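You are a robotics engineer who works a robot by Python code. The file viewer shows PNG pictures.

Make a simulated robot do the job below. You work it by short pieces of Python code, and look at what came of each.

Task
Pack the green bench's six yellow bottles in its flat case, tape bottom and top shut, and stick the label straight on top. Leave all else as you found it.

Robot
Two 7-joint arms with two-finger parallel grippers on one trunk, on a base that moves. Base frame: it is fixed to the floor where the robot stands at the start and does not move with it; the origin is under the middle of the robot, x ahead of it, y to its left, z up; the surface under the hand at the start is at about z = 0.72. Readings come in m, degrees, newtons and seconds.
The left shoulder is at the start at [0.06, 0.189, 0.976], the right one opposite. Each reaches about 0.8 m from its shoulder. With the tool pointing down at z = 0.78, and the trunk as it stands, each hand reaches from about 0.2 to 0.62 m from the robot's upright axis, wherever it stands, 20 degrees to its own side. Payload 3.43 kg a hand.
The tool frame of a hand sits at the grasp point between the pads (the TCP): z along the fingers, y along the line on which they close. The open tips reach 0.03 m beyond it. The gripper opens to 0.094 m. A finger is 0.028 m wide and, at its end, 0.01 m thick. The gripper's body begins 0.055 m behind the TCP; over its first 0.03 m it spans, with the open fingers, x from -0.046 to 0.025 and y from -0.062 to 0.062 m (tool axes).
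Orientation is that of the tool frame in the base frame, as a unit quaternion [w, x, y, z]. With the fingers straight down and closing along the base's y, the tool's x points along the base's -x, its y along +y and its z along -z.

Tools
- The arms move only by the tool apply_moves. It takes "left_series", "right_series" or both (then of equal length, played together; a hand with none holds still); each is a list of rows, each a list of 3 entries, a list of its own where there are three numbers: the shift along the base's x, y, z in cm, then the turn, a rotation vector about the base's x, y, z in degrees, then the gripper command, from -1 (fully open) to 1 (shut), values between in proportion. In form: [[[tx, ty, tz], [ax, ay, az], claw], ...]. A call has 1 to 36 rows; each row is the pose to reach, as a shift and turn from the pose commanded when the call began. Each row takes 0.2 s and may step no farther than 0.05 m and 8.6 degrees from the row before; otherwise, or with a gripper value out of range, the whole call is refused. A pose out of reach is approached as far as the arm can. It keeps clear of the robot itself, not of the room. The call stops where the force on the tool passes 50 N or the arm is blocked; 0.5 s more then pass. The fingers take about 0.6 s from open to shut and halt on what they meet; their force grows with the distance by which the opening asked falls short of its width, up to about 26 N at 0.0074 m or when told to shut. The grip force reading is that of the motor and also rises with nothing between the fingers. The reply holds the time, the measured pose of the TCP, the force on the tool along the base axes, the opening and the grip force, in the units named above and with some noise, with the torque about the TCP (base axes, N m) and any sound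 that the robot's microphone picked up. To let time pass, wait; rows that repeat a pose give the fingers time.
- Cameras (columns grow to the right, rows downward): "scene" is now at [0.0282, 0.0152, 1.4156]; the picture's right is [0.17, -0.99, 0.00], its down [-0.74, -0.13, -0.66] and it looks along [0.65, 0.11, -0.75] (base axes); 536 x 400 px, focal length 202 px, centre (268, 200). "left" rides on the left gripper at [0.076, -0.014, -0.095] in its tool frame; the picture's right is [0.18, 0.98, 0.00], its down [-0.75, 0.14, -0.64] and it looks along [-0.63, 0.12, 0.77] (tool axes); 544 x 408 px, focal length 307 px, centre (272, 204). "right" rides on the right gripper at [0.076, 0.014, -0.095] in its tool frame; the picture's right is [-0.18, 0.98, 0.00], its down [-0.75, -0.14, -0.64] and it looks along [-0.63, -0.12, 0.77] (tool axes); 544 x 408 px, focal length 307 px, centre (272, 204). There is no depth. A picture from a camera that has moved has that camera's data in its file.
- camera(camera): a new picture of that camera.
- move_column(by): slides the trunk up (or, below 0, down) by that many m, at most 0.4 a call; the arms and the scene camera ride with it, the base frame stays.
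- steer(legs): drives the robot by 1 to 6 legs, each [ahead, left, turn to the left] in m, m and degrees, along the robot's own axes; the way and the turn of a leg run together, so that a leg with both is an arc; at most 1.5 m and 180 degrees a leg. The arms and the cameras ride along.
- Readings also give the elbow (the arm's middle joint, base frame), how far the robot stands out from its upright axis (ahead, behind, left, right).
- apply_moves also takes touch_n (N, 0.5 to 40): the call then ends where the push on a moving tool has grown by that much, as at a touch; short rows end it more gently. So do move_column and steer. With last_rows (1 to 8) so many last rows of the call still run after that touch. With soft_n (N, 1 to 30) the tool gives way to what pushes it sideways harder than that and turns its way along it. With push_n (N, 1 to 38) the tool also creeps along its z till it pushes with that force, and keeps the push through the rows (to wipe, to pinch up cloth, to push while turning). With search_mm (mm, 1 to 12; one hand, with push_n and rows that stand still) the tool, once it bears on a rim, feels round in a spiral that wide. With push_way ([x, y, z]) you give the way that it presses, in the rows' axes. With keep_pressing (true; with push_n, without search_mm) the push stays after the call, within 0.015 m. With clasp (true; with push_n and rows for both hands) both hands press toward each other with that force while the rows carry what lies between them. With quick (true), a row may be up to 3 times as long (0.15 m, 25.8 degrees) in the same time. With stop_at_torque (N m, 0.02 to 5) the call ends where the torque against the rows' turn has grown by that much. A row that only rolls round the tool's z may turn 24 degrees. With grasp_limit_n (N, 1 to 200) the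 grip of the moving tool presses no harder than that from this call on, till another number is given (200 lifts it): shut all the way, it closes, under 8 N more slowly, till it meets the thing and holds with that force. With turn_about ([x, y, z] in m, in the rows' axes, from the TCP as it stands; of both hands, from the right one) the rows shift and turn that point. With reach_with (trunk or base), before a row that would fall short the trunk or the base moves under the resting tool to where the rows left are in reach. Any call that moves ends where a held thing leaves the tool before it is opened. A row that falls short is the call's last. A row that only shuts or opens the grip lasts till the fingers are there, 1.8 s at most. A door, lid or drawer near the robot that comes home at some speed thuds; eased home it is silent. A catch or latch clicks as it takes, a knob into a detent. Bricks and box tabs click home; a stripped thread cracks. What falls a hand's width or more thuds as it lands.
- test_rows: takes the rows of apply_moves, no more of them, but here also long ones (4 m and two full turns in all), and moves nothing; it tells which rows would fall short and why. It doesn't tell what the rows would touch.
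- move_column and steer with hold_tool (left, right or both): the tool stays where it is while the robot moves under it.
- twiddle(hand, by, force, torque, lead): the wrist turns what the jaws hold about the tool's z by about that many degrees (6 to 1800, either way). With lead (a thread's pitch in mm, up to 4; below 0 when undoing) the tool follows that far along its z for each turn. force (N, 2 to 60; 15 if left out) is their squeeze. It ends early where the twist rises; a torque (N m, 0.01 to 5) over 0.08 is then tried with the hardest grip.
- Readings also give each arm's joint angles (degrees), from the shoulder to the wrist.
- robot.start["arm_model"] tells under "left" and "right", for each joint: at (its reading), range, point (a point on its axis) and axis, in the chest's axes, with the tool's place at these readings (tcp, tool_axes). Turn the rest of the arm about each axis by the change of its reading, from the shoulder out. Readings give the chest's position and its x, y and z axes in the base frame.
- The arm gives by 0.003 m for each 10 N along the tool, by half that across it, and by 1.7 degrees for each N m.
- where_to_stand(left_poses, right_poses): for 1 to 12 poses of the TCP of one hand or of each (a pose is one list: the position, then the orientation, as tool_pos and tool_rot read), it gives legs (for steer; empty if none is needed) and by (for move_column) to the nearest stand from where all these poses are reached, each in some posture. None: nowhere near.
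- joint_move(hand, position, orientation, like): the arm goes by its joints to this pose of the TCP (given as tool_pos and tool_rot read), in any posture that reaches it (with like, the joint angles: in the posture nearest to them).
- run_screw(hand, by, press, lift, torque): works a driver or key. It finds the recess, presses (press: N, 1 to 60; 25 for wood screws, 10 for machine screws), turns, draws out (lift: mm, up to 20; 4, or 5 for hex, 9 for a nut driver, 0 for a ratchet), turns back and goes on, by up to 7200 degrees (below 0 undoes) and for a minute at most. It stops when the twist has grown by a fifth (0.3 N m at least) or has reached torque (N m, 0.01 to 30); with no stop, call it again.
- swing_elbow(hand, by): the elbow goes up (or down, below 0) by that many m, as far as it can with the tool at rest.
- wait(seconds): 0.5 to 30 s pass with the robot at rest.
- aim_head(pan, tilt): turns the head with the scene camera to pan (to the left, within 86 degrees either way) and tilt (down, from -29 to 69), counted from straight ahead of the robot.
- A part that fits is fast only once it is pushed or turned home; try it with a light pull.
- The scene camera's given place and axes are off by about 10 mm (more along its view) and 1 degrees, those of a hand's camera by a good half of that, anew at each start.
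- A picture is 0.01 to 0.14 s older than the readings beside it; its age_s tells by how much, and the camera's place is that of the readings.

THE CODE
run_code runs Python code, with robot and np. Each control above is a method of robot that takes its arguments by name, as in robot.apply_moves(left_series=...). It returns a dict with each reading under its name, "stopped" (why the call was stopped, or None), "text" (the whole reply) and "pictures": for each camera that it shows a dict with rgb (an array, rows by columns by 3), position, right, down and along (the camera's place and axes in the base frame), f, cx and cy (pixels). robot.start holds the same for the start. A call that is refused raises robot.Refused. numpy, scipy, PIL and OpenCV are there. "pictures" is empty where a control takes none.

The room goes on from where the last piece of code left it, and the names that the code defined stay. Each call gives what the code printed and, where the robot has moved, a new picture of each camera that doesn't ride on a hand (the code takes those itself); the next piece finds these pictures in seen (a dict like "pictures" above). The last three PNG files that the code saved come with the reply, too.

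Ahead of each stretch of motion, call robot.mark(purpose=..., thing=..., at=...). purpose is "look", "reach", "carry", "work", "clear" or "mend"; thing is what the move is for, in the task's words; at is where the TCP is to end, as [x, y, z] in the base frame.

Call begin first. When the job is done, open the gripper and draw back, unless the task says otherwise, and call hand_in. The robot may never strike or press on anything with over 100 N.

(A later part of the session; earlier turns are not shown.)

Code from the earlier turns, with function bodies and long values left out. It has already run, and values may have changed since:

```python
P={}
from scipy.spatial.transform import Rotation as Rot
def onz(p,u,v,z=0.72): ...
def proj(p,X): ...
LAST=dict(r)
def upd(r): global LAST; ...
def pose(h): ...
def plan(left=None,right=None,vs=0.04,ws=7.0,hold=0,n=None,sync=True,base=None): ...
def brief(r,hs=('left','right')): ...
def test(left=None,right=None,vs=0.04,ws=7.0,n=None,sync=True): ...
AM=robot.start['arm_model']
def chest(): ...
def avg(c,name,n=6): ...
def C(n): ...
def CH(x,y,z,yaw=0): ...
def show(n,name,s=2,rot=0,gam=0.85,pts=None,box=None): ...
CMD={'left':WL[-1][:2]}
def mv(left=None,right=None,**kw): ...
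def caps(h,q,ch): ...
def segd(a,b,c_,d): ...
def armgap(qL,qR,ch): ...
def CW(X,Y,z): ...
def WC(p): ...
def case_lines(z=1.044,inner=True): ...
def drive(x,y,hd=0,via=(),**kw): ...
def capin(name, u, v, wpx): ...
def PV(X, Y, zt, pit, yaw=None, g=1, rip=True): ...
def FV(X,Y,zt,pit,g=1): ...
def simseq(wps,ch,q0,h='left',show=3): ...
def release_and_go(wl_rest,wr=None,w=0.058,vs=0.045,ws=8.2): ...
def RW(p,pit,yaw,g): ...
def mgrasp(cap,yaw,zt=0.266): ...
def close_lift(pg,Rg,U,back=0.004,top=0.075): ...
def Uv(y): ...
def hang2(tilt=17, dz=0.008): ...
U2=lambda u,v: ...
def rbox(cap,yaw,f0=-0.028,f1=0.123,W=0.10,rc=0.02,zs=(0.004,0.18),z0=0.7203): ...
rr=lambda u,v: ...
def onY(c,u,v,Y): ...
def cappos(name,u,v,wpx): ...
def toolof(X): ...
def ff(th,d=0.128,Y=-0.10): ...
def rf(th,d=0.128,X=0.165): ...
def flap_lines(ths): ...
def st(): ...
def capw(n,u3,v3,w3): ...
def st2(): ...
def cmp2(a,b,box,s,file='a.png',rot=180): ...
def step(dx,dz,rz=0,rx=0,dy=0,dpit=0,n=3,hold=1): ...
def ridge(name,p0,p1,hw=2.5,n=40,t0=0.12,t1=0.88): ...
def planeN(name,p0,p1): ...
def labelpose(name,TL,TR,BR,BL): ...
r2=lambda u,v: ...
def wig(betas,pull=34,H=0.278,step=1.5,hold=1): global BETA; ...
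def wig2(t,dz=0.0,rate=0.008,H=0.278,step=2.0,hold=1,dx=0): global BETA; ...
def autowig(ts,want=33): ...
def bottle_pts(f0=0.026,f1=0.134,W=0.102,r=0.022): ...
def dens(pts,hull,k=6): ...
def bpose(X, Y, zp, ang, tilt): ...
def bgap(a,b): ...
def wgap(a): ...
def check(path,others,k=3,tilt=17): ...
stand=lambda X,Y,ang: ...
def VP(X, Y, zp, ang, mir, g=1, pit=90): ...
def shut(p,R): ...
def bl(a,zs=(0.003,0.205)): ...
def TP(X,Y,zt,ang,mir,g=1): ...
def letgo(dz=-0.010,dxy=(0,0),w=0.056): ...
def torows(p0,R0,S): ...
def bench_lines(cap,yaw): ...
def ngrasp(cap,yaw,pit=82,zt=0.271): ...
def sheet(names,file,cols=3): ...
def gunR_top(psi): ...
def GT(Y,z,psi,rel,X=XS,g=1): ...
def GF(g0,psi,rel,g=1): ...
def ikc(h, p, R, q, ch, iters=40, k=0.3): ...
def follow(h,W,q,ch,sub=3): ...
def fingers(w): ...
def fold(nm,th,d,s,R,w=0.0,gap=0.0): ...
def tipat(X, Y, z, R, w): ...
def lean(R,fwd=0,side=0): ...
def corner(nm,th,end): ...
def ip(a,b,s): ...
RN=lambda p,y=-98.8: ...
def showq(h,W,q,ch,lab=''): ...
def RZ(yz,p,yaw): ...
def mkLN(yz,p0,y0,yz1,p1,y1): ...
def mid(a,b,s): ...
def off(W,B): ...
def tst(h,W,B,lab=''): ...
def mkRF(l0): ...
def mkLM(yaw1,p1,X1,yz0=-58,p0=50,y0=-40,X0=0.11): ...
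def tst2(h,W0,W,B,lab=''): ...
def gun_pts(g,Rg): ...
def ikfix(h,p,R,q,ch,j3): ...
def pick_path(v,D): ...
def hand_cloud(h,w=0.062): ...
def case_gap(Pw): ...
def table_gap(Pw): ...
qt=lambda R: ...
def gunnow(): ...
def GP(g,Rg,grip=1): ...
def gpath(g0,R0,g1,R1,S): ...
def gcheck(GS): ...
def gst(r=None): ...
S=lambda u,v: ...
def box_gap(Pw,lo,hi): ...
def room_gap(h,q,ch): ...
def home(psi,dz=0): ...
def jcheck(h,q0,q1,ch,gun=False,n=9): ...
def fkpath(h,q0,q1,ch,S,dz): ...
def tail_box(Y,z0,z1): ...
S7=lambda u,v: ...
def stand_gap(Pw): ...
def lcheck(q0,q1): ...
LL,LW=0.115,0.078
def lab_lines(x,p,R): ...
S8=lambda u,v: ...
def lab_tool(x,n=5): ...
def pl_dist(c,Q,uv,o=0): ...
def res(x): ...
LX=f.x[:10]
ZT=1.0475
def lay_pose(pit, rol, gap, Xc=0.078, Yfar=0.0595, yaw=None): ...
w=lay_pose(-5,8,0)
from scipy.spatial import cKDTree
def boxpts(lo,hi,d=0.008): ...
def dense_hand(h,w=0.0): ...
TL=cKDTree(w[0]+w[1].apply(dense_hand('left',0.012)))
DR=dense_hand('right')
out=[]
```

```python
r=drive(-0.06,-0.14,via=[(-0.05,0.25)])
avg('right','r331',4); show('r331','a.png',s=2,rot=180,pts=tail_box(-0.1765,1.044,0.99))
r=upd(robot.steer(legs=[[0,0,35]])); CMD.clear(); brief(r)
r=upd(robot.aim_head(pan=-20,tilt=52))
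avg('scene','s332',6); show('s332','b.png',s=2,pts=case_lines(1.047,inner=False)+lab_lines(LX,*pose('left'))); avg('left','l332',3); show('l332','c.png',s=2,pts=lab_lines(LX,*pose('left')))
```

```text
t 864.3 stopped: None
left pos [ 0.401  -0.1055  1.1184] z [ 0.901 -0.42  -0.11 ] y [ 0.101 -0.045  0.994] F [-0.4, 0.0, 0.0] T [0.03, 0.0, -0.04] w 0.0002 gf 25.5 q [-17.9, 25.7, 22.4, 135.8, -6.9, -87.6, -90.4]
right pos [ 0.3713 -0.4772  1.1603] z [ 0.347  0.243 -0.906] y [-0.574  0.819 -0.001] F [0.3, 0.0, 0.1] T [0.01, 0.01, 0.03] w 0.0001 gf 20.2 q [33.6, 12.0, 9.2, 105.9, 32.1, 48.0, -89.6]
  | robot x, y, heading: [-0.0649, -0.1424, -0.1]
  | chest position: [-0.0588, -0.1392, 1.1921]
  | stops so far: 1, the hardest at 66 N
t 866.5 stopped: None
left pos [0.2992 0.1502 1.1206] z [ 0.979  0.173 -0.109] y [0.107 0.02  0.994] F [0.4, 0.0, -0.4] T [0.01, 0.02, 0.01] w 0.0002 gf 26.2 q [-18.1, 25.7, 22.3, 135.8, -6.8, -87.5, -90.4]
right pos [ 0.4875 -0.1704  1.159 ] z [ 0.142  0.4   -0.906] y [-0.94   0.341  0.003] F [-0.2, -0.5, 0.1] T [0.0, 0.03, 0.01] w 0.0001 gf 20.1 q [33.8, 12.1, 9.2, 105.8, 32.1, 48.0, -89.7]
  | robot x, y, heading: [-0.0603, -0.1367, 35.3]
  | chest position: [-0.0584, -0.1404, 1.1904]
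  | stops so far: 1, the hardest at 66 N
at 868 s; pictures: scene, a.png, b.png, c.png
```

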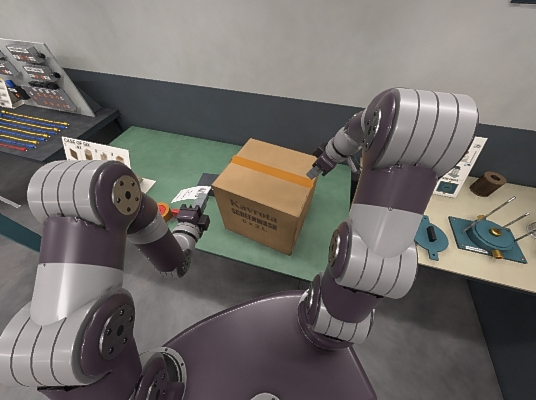

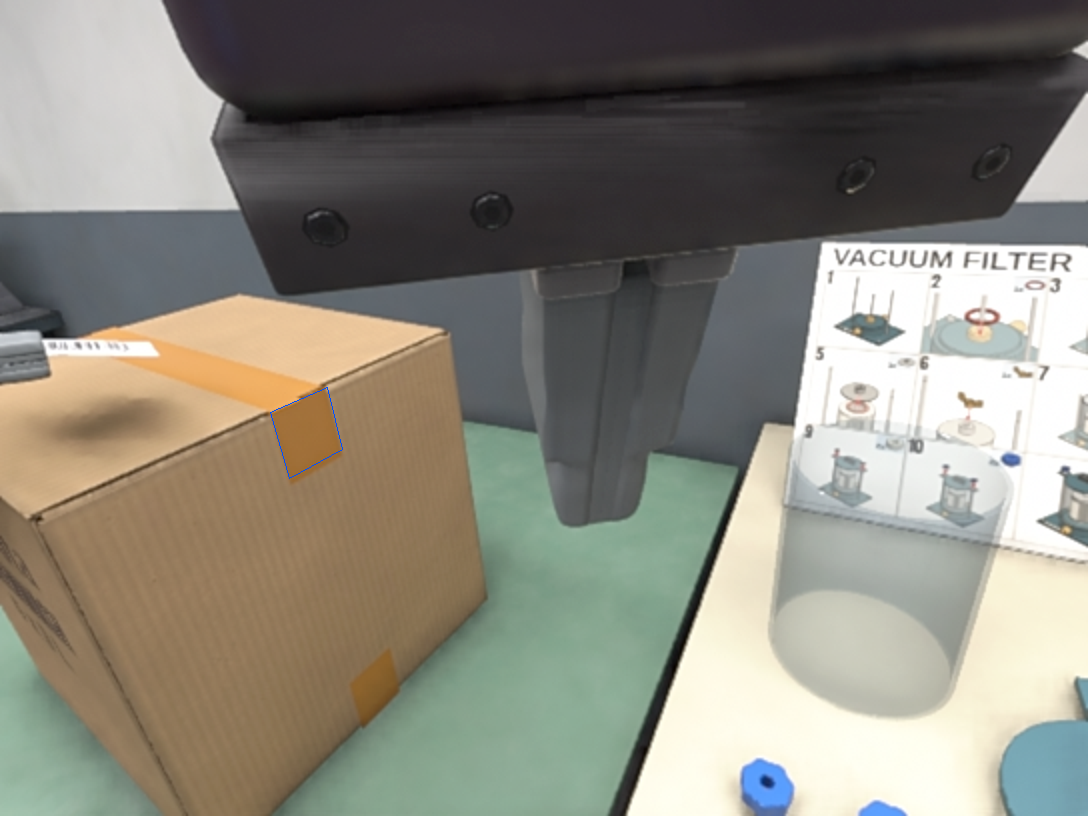

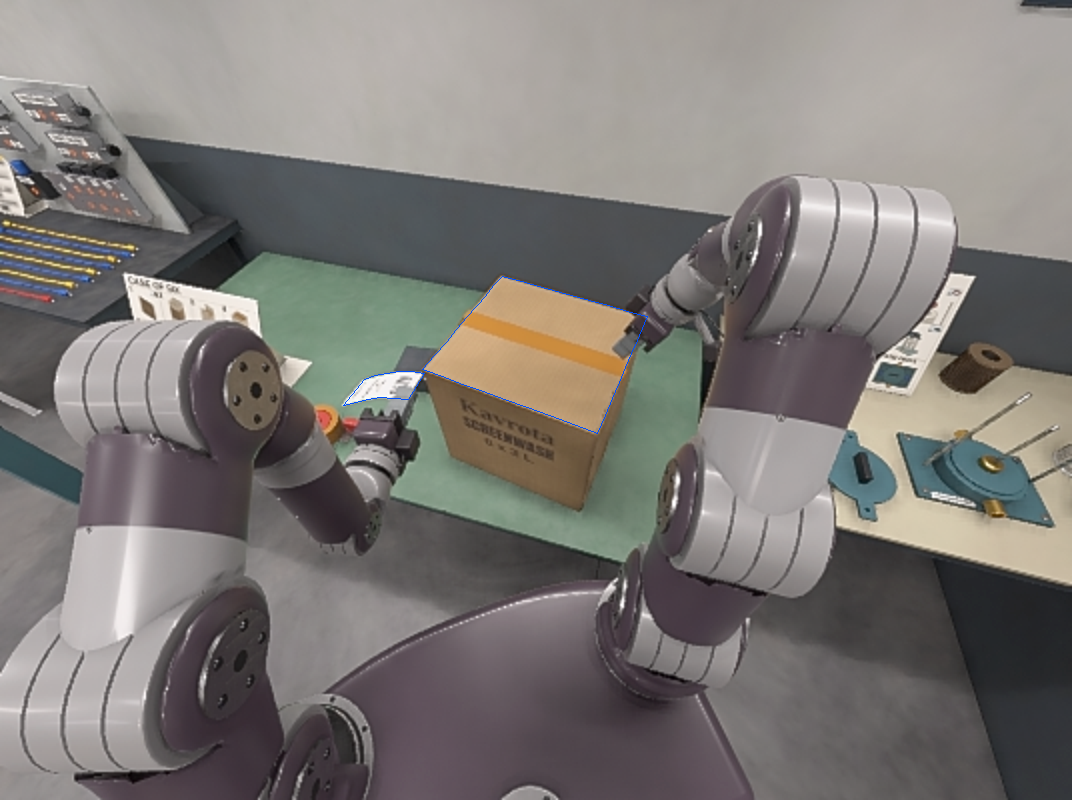

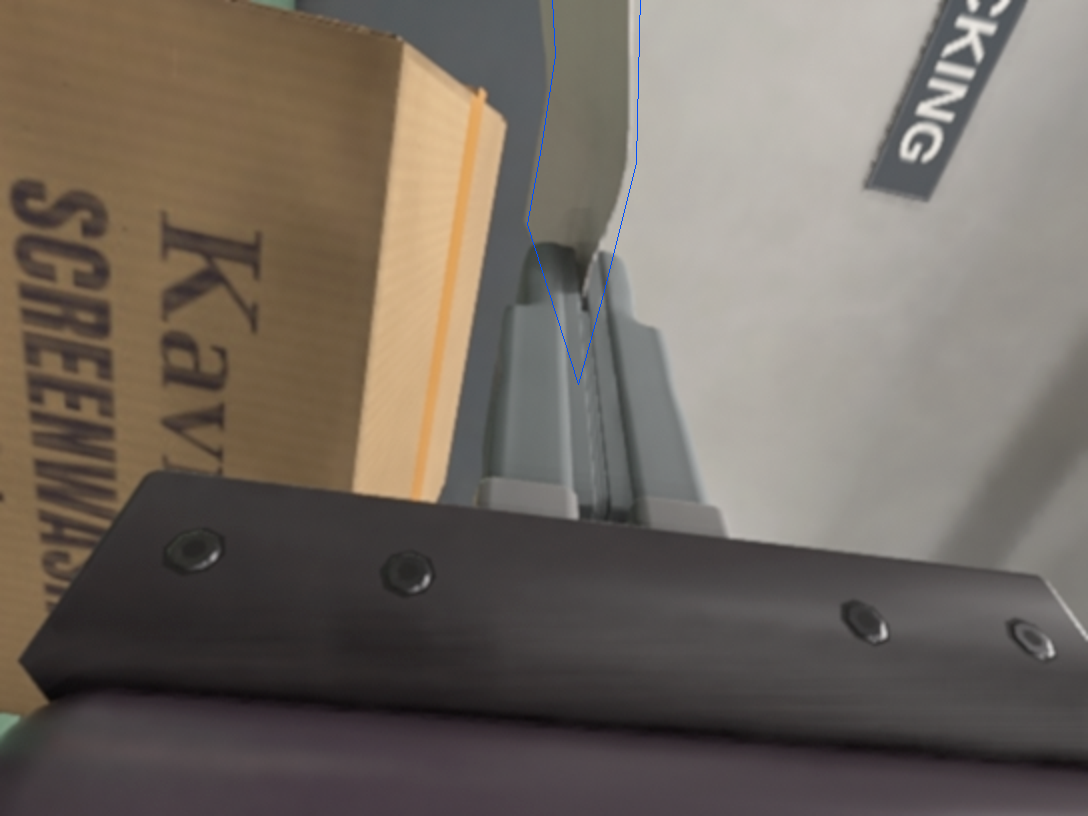

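```python
print(LX)
print(pose('left'),pose('right'))
```

```text
[-0.5397 -0.0057  0.0067  8.9007  0.0015 -0.2362  1.2843 13.9431  5.5456
  1.2155]
(array([0.2993, 0.1502, 1.1205]), Rotation.from_matrix(array([[-0.1747,  0.1075,  0.9787],
                            [ 0.9846,  0.0205,  0.1735],
                            [-0.0014,  0.994 , -0.1094]]))) (array([ 0.4875, -0.1705,  1.1589]), Rotation.from_matrix(array([[-0.3096, -0.9402,  0.1418],
                            [-0.851 ,  0.3405,  0.3999],
                            [-0.4243,  0.0031, -0.9055]])))
at 868 s; pictures: none, as the robot has not moved
```

```python
avg('scene','s0'); avg('left','l0'); avg('right','r0')
pl,Rl=pose('left')
tgt=[[CW(0.039,-0.055,ZT),CW(0.039,0.06,ZT)],[CW(0.117,-0.055,ZT),CW(0.117,0.06,ZT)],[CW(0.039,-0.055,ZT),CW(0.117,-0.055,ZT)],[CW(0.039,0.06,ZT),CW(0.117,0.06,ZT)]]
show('s0','a.png',s=2.2,pts=tgt+lab_lines(LX,pl,Rl)+case_lines(ZT,False))
show('l0','b.png',s=2,pts=lab_lines(LX,pl,Rl)+tgt)
show('r0','c.png',s=2,pts=lab_lines(LX,pl,Rl)+tgt)
print(WC(pl), LL, LW)
A,B=lab_tool(LX); print(np.array([WC(pl+Rl.apply(a)) for a in A]).round(3)); print(np.array([WC(pl+Rl.apply(a)) for a in B]).round(3))
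```

```text
[-0.1222  0.1102  1.1205] 0.115 0.078
[[-0.114  0.107  1.121]
 [-0.121  0.129  1.121]
 [-0.128  0.151  1.121]
 [-0.137  0.171  1.115]
 [-0.146  0.191  1.107]
 [-0.155  0.211  1.099]]
[[-0.042  0.131  1.101]
 [-0.05   0.153  1.101]
 [-0.057  0.174  1.1  ]
 [-0.065  0.195  1.095]
 [-0.074  0.215  1.087]
 [-0.083  0.234  1.078]]
at 868 s; pictures: a.png, b.png, c.png
```

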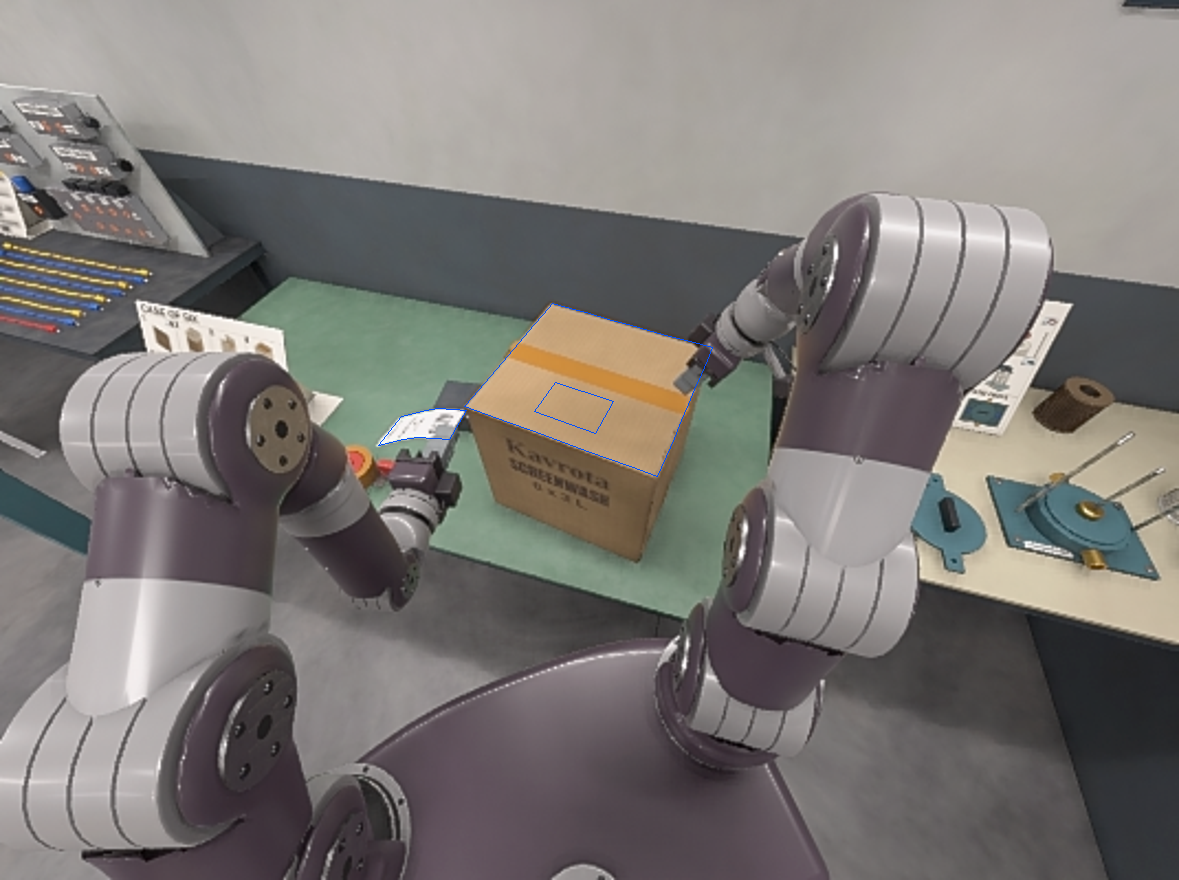

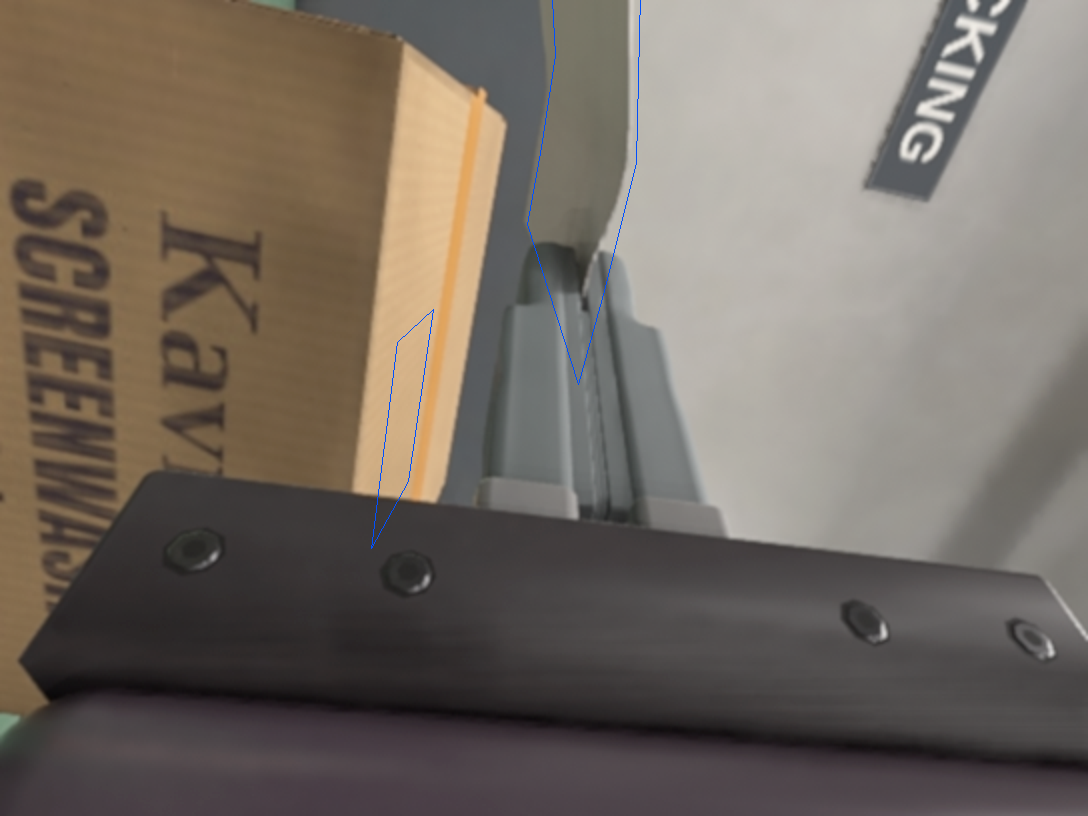

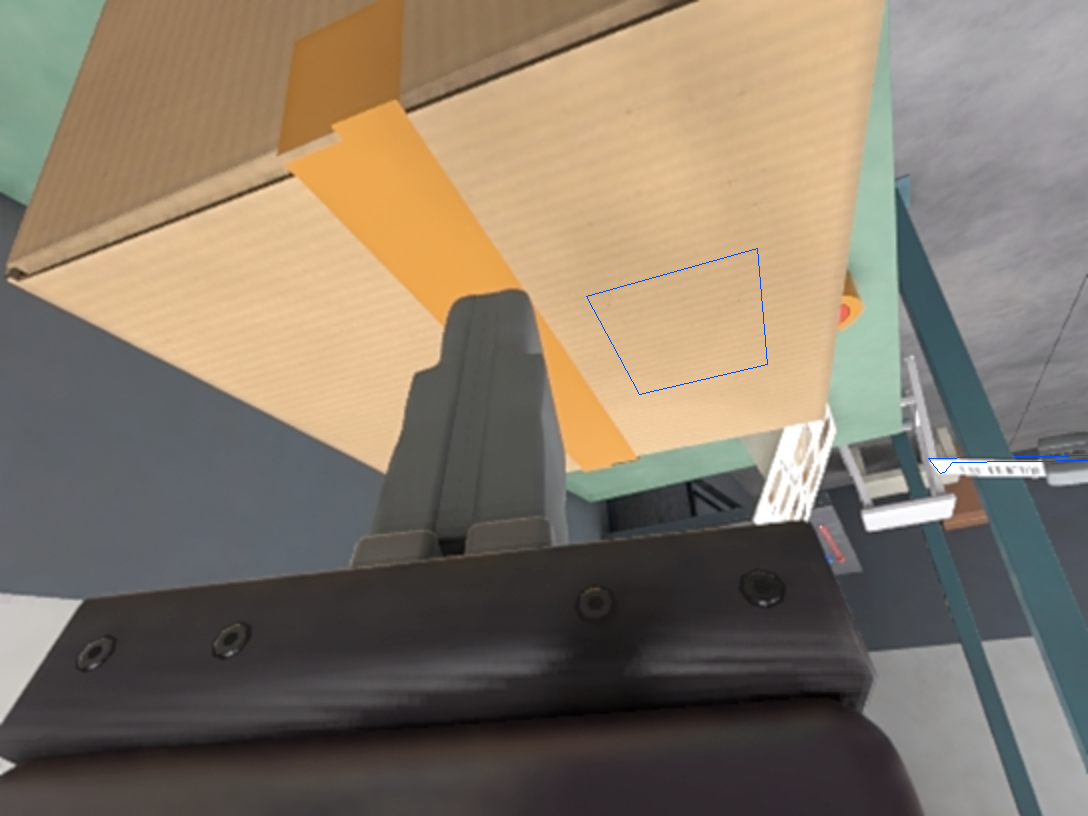

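```python
for pit,rol in [(-5,8),(-8,8),(-8,4),(-5,0),(0,8),(-3,5)]:
    w=lay_pose(pit,rol,0.0)
    A,B=lab_tool(LX)
    Aw=np.array([WC(w[0]+w[1].apply(a)) for a in A]); Bw=np.array([WC(w[0]+w[1].apply(a)) for a in B])
    print(pit,rol,'TCP',WC(w[0]).round(3),'clear',round(case_gap(w[0]+w[1].apply(dense_hand('left'))),4), 'open12',round(case_gap(w[0]+w[1].apply(dense_hand('left',0.012))),4))
    print('  A',(Aw-[0,0,ZT]).round(3).tolist()); print('  B',(Bw-[0,0,ZT]).round(3).tolist())
```

```text
-5 8 TCP [ 0.035 -0.042  1.088] clear 0.014 open12 0.0085
  A [[0.042, -0.047, 0.043], [0.041, -0.025, 0.04], [0.041, -0.002, 0.036], [0.041, 0.019, 0.027], [0.04, 0.039, 0.016], [0.039, 0.059, 0.005]]
  B [[0.119, -0.047, 0.038], [0.119, -0.025, 0.035], [0.119, -0.002, 0.031], [0.118, 0.019, 0.022], [0.118, 0.04, 0.011], [0.117, 0.06, 0.0]]
-8 8 TCP [ 0.033 -0.042  1.083] clear 0.0084 open12 0.003
  A [[0.04, -0.047, 0.039], [0.04, -0.025, 0.036], [0.039, -0.002, 0.032], [0.039, 0.019, 0.023], [0.039, 0.039, 0.012], [0.039, 0.059, 0.001]]
  B [[0.118, -0.047, 0.038], [0.118, -0.025, 0.035], [0.117, -0.002, 0.031], [0.117, 0.019, 0.022], [0.117, 0.04, 0.011], [0.117, 0.06, -0.0]]
-8 4 TCP [ 0.033 -0.044  1.076] clear 0.0027 open12 0.0
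  A [[0.04, -0.05, 0.031], [0.04, -0.027, 0.03], [0.039, -0.004, 0.028], [0.039, 0.018, 0.021], [0.039, 0.039, 0.011], [0.039, 0.059, 0.001]]
  B [[0.118, -0.05, 0.03], [0.117, -0.027, 0.029], [0.117, -0.004, 0.027], [0.117, 0.018, 0.019], [0.117, 0.039, 0.01], [0.117, 0.06, 0.0]]
-5 0 TCP [ 0.034 -0.046  1.073] clear 0.0025 open12 0.0
  A [[0.041, -0.052, 0.028], [0.041, -0.029, 0.028], [0.041, -0.006, 0.028], [0.04, 0.017, 0.022], [0.04, 0.038, 0.014], [0.039, 0.06, 0.005]]
  B [[0.118, -0.052, 0.023], [0.118, -0.029, 0.023], [0.118, -0.006, 0.022], [0.118, 0.017, 0.017], [0.117, 0.038, 0.008], [0.117, 0.059, 0.0]]
0 8 TCP [ 0.038 -0.042  1.095] clear 0.0155 open12 0.0155
  A [[0.045, -0.047, 0.05], [0.045, -0.025, 0.047], [0.044, -0.002, 0.043], [0.043, 0.019, 0.034], [0.041, 0.04, 0.023], [0.039, 0.059, 0.012]]
  B [[0.122, -0.047, 0.038], [0.122, -0.024, 0.035], [0.121, -0.002, 0.031], [0.12, 0.019, 0.022], [0.118, 0.04, 0.011], [0.117, 0.06, 0.0]]
-3 5 TCP [ 0.036 -0.044  1.085] clear 0.014 open12 0.0082
  A [[0.042, -0.049, 0.04], [0.042, -0.026, 0.038], [0.042, -0.003, 0.036], [0.041, 0.018, 0.028], [0.04, 0.039, 0.018], [0.039, 0.06, 0.008]]
  B [[0.12, -0.049, 0.032], [0.12, -0.026, 0.03], [0.12, -0.003, 0.028], [0.119, 0.018, 0.02], [0.118, 0.039, 0.01], [0.117, 0.059, 0.0]]
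at 868 s; pictures: none, as the robot has not moved
```

```python
from scipy.spatial import cKDTree
w0=lay_pose(-6,8,0.0); ch=chest()
qL0=np.array(LAST['left_joint angles'],float); qR0=np.array(LAST['right_joint angles'],float)
qL,e=ikc('left',w0[0],w0[1],qL0,ch); print('left',qL.round(),e, case_gap(w0[0]+w0[1].apply(dense_hand('left'))))
TL=cKDTree(w0[0]+w0[1].apply(dense_hand('left',0.012)))
res=[]
for yz in (-40,0,30,60,90):
  for pt in (70,80,88):
    for yw in (60,80,100,120,140):
        R=RZ(yz,pt,yw); ok=True; out=[]; q=qR0
        for (X,Y) in [(0.085,0.047),(0.095,0.0),(0.078,-0.05)]:
            p,_,_=tipat(X,Y,ZT,R,0); q,e=ikc('right',p,R,q,ch)
            lo,hi=np.array(AM['right']['range']).T
            m=np.minimum(q-lo,hi-q).min()
            hg=TL.query(p+R.apply(dense_hand('right')))[0].min()
            out.append((e,m,hg,armgap(qL,q,ch)[0],q))
        res.append((yz,pt,yw,max(o[0] for o in out),min(o[1] for o in out),out[0][2],out[1][2],out[0][3],out[0][4].round()))
for r in res:
    if r[3]<1e-3 and r[4]>4: print(r[:3],'margin %.0f handgap %.3f %.3f armgap %.3f'%r[4:8],r[8])
```

```text
left [-43.  48.  19. 105.   1. -88. -82.] 3.513426701249197e-05 0.012346395986669789
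(0, 70, 60) margin 17 handgap 0.007 0.015 armgap 0.012 [-10.  34.   7.  89. -23.  38.   2.]
(0, 70, 80) margin 17 handgap 0.033 0.004 armgap 0.011 [-10.  34.   7.  89. -23.  38. -18.]
(0, 70, 100) margin 17 handgap 0.028 0.004 armgap 0.011 [-10.  33.   8.  89. -23.  38. -38.]
(0, 70, 120) margin 17 handgap 0.018 0.006 armgap 0.012 [-10.  33.   8.  89. -23.  38. -58.]
(0, 70, 140) margin 17 handgap 0.022 0.008 armgap 0.012 [-10.  33.   8.  88. -23.  38. -78.]
(0, 80, 60) margin 7 handgap 0.027 0.020 armgap 0.014 [ -7.  39.   3.  82.  -9.  48. -13.]
(0, 80, 80) margin 7 handgap 0.044 0.013 armgap 0.014 [ -7.  39.   3.  82.  -9.  48. -33.]
(0, 80, 100) margin 7 handgap 0.034 0.012 armgap 0.014 [ -7.  39.   4.  82.  -9.  48. -53.]
(0, 80, 120) margin 7 handgap 0.026 0.017 armgap 0.014 [ -7.  39.   4.  81.  -9.  48. -73.]
(0, 80, 140) margin 7 handgap 0.029 0.015 armgap 0.014 [ -7.  39.   5.  81.  -9.  48. -93.]
(30, 70, 60) margin 27 handgap 0.013 0.009 armgap -0.001 [ -5.  31.   7.  95.  -8.  28. -14.]
(30, 70, 80) margin 27 handgap 0.025 0.002 armgap -0.001 [ -5.  30.   8.  95.  -8.  28. -34.]
(30, 70, 100) margin 27 handgap 0.016 0.002 armgap -0.001 [ -5.  30.   9.  94.  -8.  28. -54.]
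(30, 70, 120) margin 27 handgap 0.005 0.002 armgap -0.002 [ -5.  30.  10.  93.  -8.  28. -74.]
(30, 70, 140) margin 27 handgap 0.009 0.002 armgap -0.001 [ -5.  29.  11.  93.  -8.  28. -94.]
(30, 80, 60) margin 11 handgap 0.030 0.016 armgap 0.008 [ -5.  38.   4.  85.  -2.  44. -19.]
(30, 80, 80) margin 11 handgap 0.039 0.010 armgap 0.008 [ -5.  37.   4.  84.  -2.  44. -39.]
(30, 80, 100) margin 11 handgap 0.027 0.012 armgap 0.008 [ -5.  37.   5.  84.  -2.  44. -59.]
(30, 80, 120) margin 11 handgap 0.019 0.014 armgap 0.008 [ -5.  37.   6.  84.  -2.  44. -79.]
(30, 80, 140) margin 11 handgap 0.022 0.011 armgap 0.008 [ -5.  36.   6.  83.  -2.  44. -99.]
(60, 70, 60) margin 24 handgap 0.020 0.005 armgap -0.008 [  0.  32.   7.  93.  16.  31. -38.]
(60, 70, 80) margin 24 handgap 0.025 0.007 armgap -0.008 [  0.  31.   8.  93.  16.  31. -58.]
(60, 70, 100) margin 24 handgap 0.010 0.008 armgap -0.008 [  0.  30.   9.  92.  16.  31. -78.]
(60, 70, 120) margin 24 handgap 0.007 0.007 armgap -0.008 [  0.  30.  10.  91.  16.  31. -98.]
(60, 70, 140) margin 24 handgap 0.007 0.006 armgap -0.009 [   0.   29.   12.   91.   16.   31. -118.]
(60, 80, 60) margin 10 handgap 0.035 0.015 armgap 0.005 [ -2.  38.   4.  84.   5.  45. -27.]
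(60, 80, 80) margin 10 handgap 0.038 0.012 armgap 0.005 [ -2.  38.   4.  84.   5.  45. -47.]
(60, 80, 100) margin 10 handgap 0.025 0.015 armgap 0.005 [ -2.  38.   5.  83.   5.  45. -67.]
(60, 80, 120) margin 10 handgap 0.019 0.016 armgap 0.005 [ -2.  37.   5.  83.   5.  45. -87.]
(60, 80, 140) margin 10 handgap 0.020 0.012 armgap 0.005 [  -2.   37.    6.   82.    5.   45. -107.]
(90, 70, 60) margin 11 handgap 0.031 0.014 armgap -0.005 [  4.  37.   5.  86.  25.  44. -46.]
(90, 70, 80) margin 11 handgap 0.030 0.015 armgap -0.006 [  4.  36.   6.  86.  25.  44. -66.]
(90, 70, 100) margin 11 handgap 0.015 0.017 armgap -0.006 [  4.  36.   7.  85.  25.  44. -86.]
(90, 70, 120) margin 11 handgap 0.014 0.016 armgap -0.005 [   4.   35.    8.   84.   25.   44. -106.]
(90, 70, 140) margin 10 handgap 0.014 0.014 armgap -0.006 [   4.   35.    9.   84.   25.   45. -126.]
at 868 s; pictures: none, as the robot has not moved
```

```python
RP=RZ(0,78,82)
wh=lay_pose(-6,8,0.025); rh=tipat(0.10,0.02,ZT+0.09,RP,0); rh=(rh[0],rh[1],1)
from scipy.spatial.transform import Slerp
def both_check(L1,R1,n=9,wl=0.0):
    (pl,Rl),(pr,Rr)=pose('left'),pose('right'); ch=chest()
    qL=np.array(LAST['left_joint angles'],float); qR=np.array(LAST['right_joint angles'],float)
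    for s in np.linspace(0,1,n):
        a=pl*(1-s)+L1[0]*s; Ra=Slerp([0,1],Rot.concatenate([Rl,L1[1]]))(s); b=pr*(1-s)+R1[0]*s; Rb=Slerp([0,1],Rot.concatenate([Rr,R1[1]]))(s)
        qL,e1=ikc('left',a,Ra,qL,ch); qR,e2=ikc('right',b,Rb,qR,ch)
        HL=a+Ra.apply(dense_hand('left',wl)); HR=b+Rb.apply(dense_hand('right'))
        A,B=lab_tool(LX); Lb=a+Ra.apply(np.concatenate([A*(1-t)+B*t for t in np.linspace(0,1,8)]))
        T=cKDTree(HR)
        print('s %.2f hands %.3f label-right %.3f label-case %.3f L-case %.3f R-case %.3f'%(s,T.query(HL)[0].min(),T.query(Lb)[0].min(),case_gap(Lb),case_gap(HL),case_gap(HR)),np.round(armgap(qL,qR,ch),3),qL.round(),qR.round())
both_check(wh,rh)
r=test(left=[wh],right=[rh],vs=0.025,ws=5)
```

```text
s 0.00 hands 0.313 label-right 0.322 label-case 0.068 L-case 0.110 R-case 0.078 [0.235 0.    0.   ] [-18.  22.  27. 133.  -7. -86. -90.] [ 34.  13.   8. 107.  32.  48. -90.]
s 0.12 hands 0.269 label-right 0.271 label-case 0.058 L-case 0.094 R-case 0.080 [0.221 1.    0.   ] [-22.  23.  29. 129.  -5. -86. -89.] [ 28.  14.   6. 107.  28.  46. -83.]
s 0.25 hands 0.226 label-right 0.221 label-case 0.044 L-case 0.079 R-case 0.081 [0.199 5.    5.   ] [-26.  24.  30. 126.  -3. -87. -88.] [ 23.  15.   4. 106.  22.  44. -75.]
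s 0.38 hands 0.180 label-right 0.170 label-case 0.028 L-case 0.067 R-case 0.082 [0.152 5.    5.   ] [-30.  27.  29. 123.  -2. -87. -86.] [ 18.  17.   2. 104.  16.  44. -68.]
s 0.50 hands 0.137 label-right 0.121 label-case 0.026 L-case 0.059 R-case 0.084 [0.106 5.    5.   ] [-33.  29.  29. 120.  -1. -87. -85.] [ 13.  20.   0. 102.  10.  45. -60.]
s 0.62 hands 0.099 label-right 0.073 label-case 0.025 L-case 0.053 R-case 0.086 [0.063 5.    5.   ] [-36.  32.  28. 116.   0. -86. -85.] [  8.  23.  -1.  99.   4.  47. -53.]
s 0.75 hands 0.067 label-right 0.035 label-case 0.025 L-case 0.048 R-case 0.088 [0.026 5.    5.   ] [-38.  34.  27. 112.   1. -86. -84.] [  4.  27.  -3.  95.  -1.  50. -47.]
s 0.88 hands 0.050 label-right 0.029 label-case 0.025 L-case 0.034 R-case 0.090 [0.005 5.    5.   ] [-41.  37.  26. 108.   1. -85. -83.] [ -0.  31.  -5.  90.  -5.  53. -43.]
s 1.00 hands 0.047 label-right 0.035 label-case 0.024 L-case 0.014 R-case 0.090 [0.013 5.    5.   ] [-43.  40.  25. 103.   1. -84. -82.] [ -4.  37. -12.  91.  -9.  54. -39.]
9 rows: right hand would fall short: row 9 (row 9: joint 3, 6 at its end (1 is at the shoulder); short by 0.01 m and 2.0 degrees; the last pose is in reach with the trunk moved by 0.05 m; with reach_with the robot looks for a place from which the rows are in reach)
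at 868 s; pictures: scene
```

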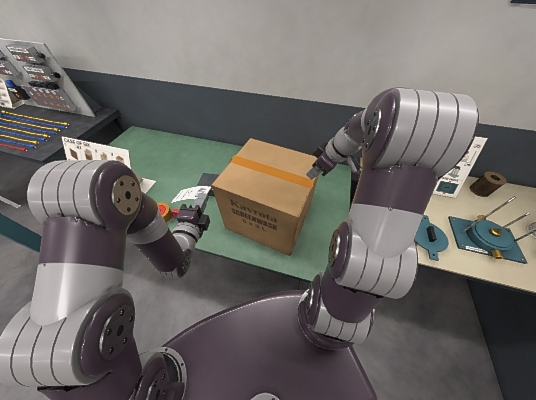

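```python
rh=tipat(0.15,0.02,ZT+0.065,RZ(10,70,82),0); rh=(rh[0],rh[1],1)
both_check(wh,rh,5)
r=test(left=[wh],right=[rh],vs=0.025,ws=5)
if 'every row' in r['text']:
    robot.mark(purpose='carry',thing='label',at=list(map(float,w0[0])))
    r=mv(left=[wh],right=[rh],vs=0.02,ws=4)
    avg('scene','s0'); avg('left','l0'); avg('right','r0')
    pl,Rl=pose('left')
    show('s0','a.png',s=5,pts=tgt+lab_lines(LX,pl,Rl)+case_lines(ZT,False),box=(170,110,370,260))
    show('l0','b.png',s=2,pts=lab_lines(LX,pl,Rl)+tgt+case_lines(ZT,False))
    show('r0','c.png',s=2,pts=lab_lines(LX,pl,Rl)+tgt+case_lines(ZT,False))
```

```text
s 0.00 hands 0.313 label-right 0.322 label-case 0.068 L-case 0.110 R-case 0.078 [0.235 0.    0.   ] [-18.  22.  27. 133.  -7. -86. -90.] [ 34.  13.   8. 107.  32.  48. -90.]
s 0.25 hands 0.229 label-right 0.226 label-case 0.044 L-case 0.079 R-case 0.075 [0.206 1.    0.   ] [-26.  25.  28. 127.  -3. -87. -88.] [ 24.  16.   6. 105.  24.  42. -78.]
s 0.50 hands 0.139 label-right 0.133 label-case 0.026 L-case 0.059 R-case 0.072 [0.124 5.    4.   ] [-33.  30.  27. 120.  -1. -87. -85.] [ 14.  20.   4. 100.  12.  39. -64.]
s 0.75 hands 0.074 label-right 0.053 label-case 0.025 L-case 0.048 R-case 0.069 [0.051 5.    4.   ] [-38.  35.  25. 113.   1. -86. -84.] [  6.  26.   2.  93.  -1.  40. -50.]
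s 1.00 hands 0.055 label-right 0.025 label-case 0.024 L-case 0.014 R-case 0.066 [0.031 5.    4.   ] [-43.  41.  23. 104.   1. -85. -82.] [ -0.  34.  -1.  84. -12.  44. -39.]
9 rows: every row is in reach
t 871.2 stopped: None
left pos [ 0.4316 -0.0227  1.1103] z [ 0.987 -0.124  0.103] y [-0.084  0.151  0.985] F [0.1, -0.2, 0.0] T [0.0, -0.03, 0.01] w 0.0002 gf 26.0 q [-42.7, 43.6, 19.0, 107.0, 0.6, -85.6, -82.2]
right pos [0.5454 0.0191 1.1465] z [ 0.339  0.06  -0.939] y [-0.933  0.152 -0.327] F [-0.1, 0.0, 0.0] T [0.02, -0.02, 0.01] w 0.0001 gf 20.4 q [-0.5, 31.9, 3.8, 82.0, -12.3, 44.7, -39.0]
  | left joints allow a turn about the tool's z of: [90.0, -250.0]
  | right joints allow a turn about the tool's z of: [210.0, -130.0]
  | robot x, y, heading: [-0.0603, -0.1367, 35.2]
  | chest position: [-0.0579, -0.1399, 1.1904]
  | stops so far: 1, the hardest at 66 N
at 871 s; pictures: scene, a.png, b.png, c.png
```

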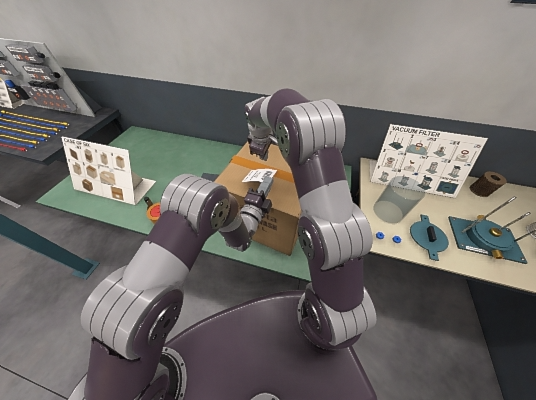

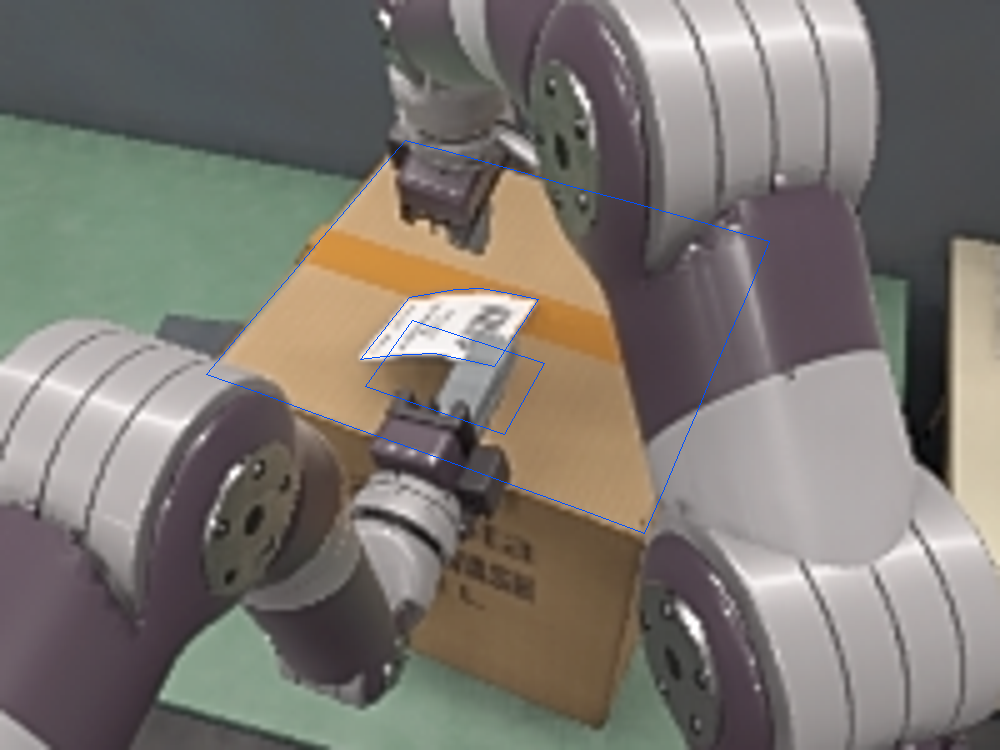

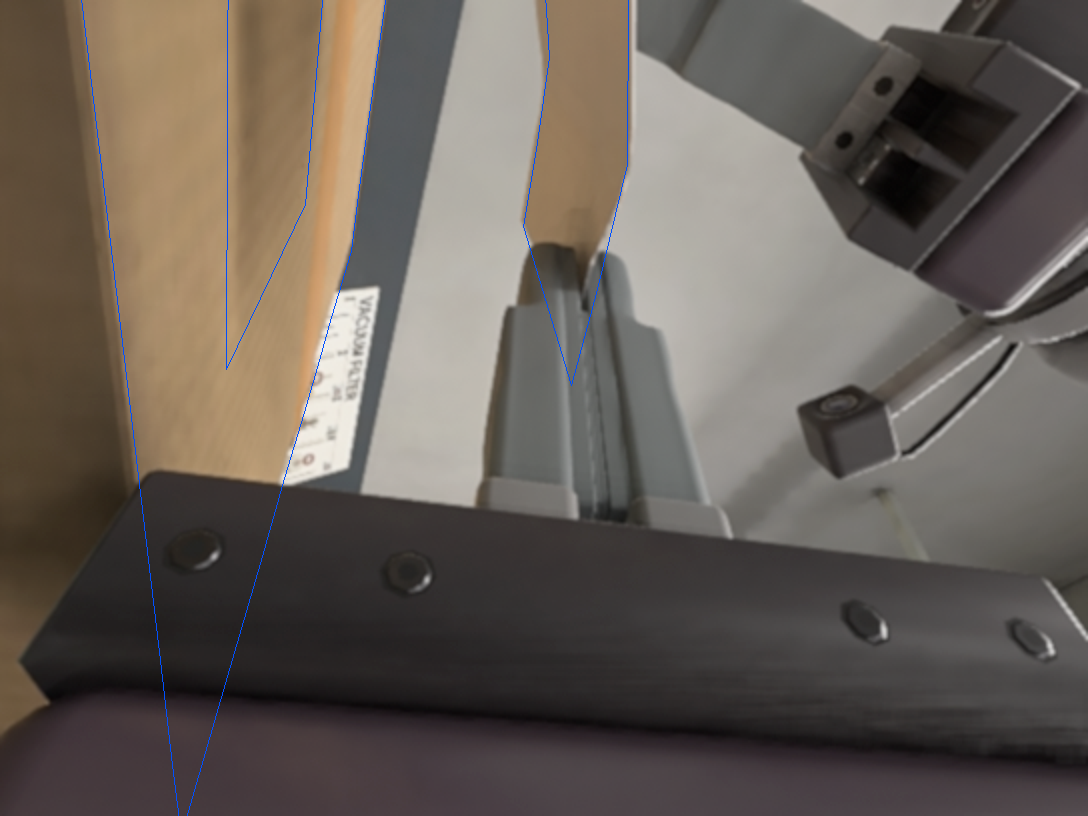

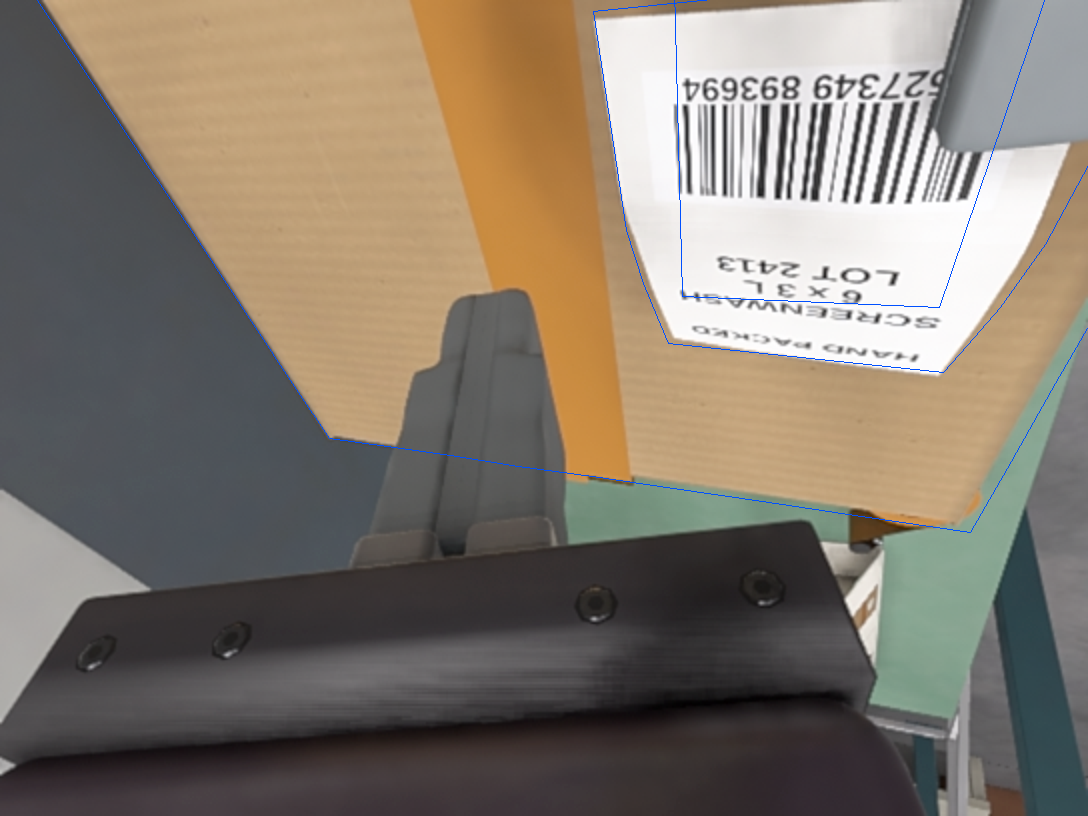

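```python
import cv2
from scipy.optimize import least_squares
from scipy.ndimage import map_coordinates
im=P['r0']['rgb'].astype(float); c=C('r0')
def edgepts(im,a,b,chan,n=20,h=5):
    a=np.array(a,float);b=np.array(b,float); d=(b-a)/np.linalg.norm(b-a); nn=np.array([-d[1],d[0]]); out=[]
    I=cv2.GaussianBlur(chan(im),(0,0),0.6)
    for s in np.linspace(0,1,n):
        m=a+s*(b-a); t=np.arange(-h,h+.01,0.1); pts=m+t[:,None]*nn
        v=map_coordinates(I,[pts[:,1]-0.5,pts[:,0]-0.5],order=3,mode='nearest'); g=np.abs(np.gradient(v)); k=g.argmax(); out.append(pts[k])
    return np.array(out)
blue=lambda im: im[...,2]
def linefit(n,pts,z):
    Q=np.array([WC(onz(n,u,v,z)) for u,v in pts])[:,:2]; m=Q.mean(0); u,s,vt=np.linalg.svd(Q-m); d=vt[0]
    a=(np.degrees(np.arctan2(d[1],d[0]))+45)%90-45
    return m.round(4),round(a,2),round(s[1]/len(Q)**.5,5)
try:
    for nm,a,b in [('tape far',(207,5),(243,135)),('tape near',(289,10),(315,232)),('left edge',(322,243),(420,256)),('far edge',(25,8),(160,211)),('near edge',(492,243),(540,160))]:
        e=edgepts(im,a,b,blue if 'tape' in nm else (lambda im: im[...,0]-im[...,1]*0.7)); print(nm,linefit('r0',e,ZT))
except Exception as ex_: print(ex_)
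```

```text
string indices must be integers, not 'str'
at 871 s; pictures: none, as the robot has not moved
```

```python
def linefit(n,pts,z):
    Q=np.array([WC(onz(C(n),u,v,z)) for u,v in pts])[:,:2]; m=Q.mean(0); u,s,vt=np.linalg.svd(Q-m); d=vt[0]
    a=(np.degrees(np.arctan2(d[1],d[0]))+45)%90-45
    return m.round(4),round(a,2),round(s[1]/len(Q)**.5,5)
for nm,a,b in [('tape far',(207,5),(243,135)),('tape near',(289,10),(315,232)),('left edge',(322,243),(420,256)),('far edge',(25,8),(160,211)),('near edge',(492,243),(540,160))]:
    e=edgepts(im,a,b,blue if 'tape' in nm else (lambda im: im[...,0]-im[...,1]*0.7)); print(nm,linefit('r0',e,ZT))
# label outline in the right picture
E={'B0':edgepts(im,(298.5,12),(310,98),blue,14,3),'far':edgepts(im,(340,170.5),(465,187),blue,16,3),'held':edgepts(im,(305,6.5),(400,2),blue,10,2),
   'B1':edgepts(im,(315,118),(332,164),blue,10,4),'A1':edgepts(im,(475,182),(497,153),blue,7,4),'A2':edgepts(im,(500,148),(517,115),blue,7,4),'A3':edgepts(im,(519,110),(532,77),blue,7,4)}
pl,Rl=pose('left')
def segdist(p,a,b):
    d=b-a; t=np.clip((p-a)@d/(d@d),0,1); q=a+t[:,None]*d; n=np.array([-d[1],d[0]])/np.linalg.norm(d); return np.linalg.norm(p-q,axis=1)*np.sign((p-q)@n)
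def chaind(p,Q):
    D=np.array([segdist(p,Q[i],Q[i+1]) for i in range(len(Q)-1)]); return D[np.abs(D).argmin(0),np.arange(len(p))]
def resid(x):
    A,B=lab_tool(x); A=np.array([proj(c,pl+Rl.apply(a)) for a in A]); B=np.array([proj(c,pl+Rl.apply(a)) for a in B]); r=[]
    for k,e in E.items():
        r.append(chaind(e,B) if k[0]=='B' else chaind(e,A) if k[0]=='A' else segdist(e,A[-1],B[-1]) if k=='far' else segdist(e,A[0],B[0]))
    return np.r_[np.concatenate(r),(x-LX)/np.array([3,.004,.004,3,.004,3,3,4,4,4])*0.5]
s=least_squares(resid,LX,loss='soft_l1',x_scale=[1,.001,.001,1,.001,1,1,1,1,1]); print(s.x.round(4),np.sqrt(np.mean(s.fun**2)))
LX2=s.x
A,B=lab_tool(LX2); Aw=np.array([WC(pl+Rl.apply(a)) for a in A]); Bw=np.array([WC(pl+Rl.apply(a)) for a in B])
print((Aw-[0,0,ZT]).round(4)); print((Bw-[0,0,ZT]).round(4)); d=Bw[-1]-Aw[-1]; print('far edge angle',np.degrees(np.arctan2(d[1],d[0])))
show('r0','c.png',s=2,pts=lab_lines(LX2,pl,Rl)); show('l0','b.png',s=2,pts=lab_lines(LX2,pl,Rl))
```

```text
tape far (array([0.1903, 0.0035]), np.float64(-0.35), np.float64(3e-05))
tape near (array([0.1439, 0.0484]), np.float64(-0.54), np.float64(7e-05))
left edge (array([0.0927, 0.171 ]), np.float64(0.04), np.float64(0.00011))
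far edge (array([0.3294, 0.0389]), np.float64(-0.42), np.float64(9e-05))
near edge (array([0.0044, 0.0992]), np.float64(-0.62), np.float64(5e-05))
[ 0.3841 -0.0024  0.0095 13.0643 -0.0007 -0.9716  0.31   18.4008  1.6434
  0.1064] 0.5077194536138278
[[ 0.0446 -0.0426  0.0635]
 [ 0.0441 -0.0198  0.0606]
 [ 0.0437  0.0031  0.0577]
 [ 0.0424  0.0238  0.0477]
 [ 0.041   0.0442  0.0372]
 [ 0.0397  0.0645  0.0266]]
[[ 0.122  -0.0423  0.0538]
 [ 0.1215 -0.0195  0.051 ]
 [ 0.1211  0.0033  0.0481]
 [ 0.1198  0.024   0.0381]
 [ 0.1184  0.0444  0.0276]
 [ 0.1171  0.0648  0.017 ]]
far edge angle 0.16841918600501776
at 871 s; pictures: c.png, b.png
```

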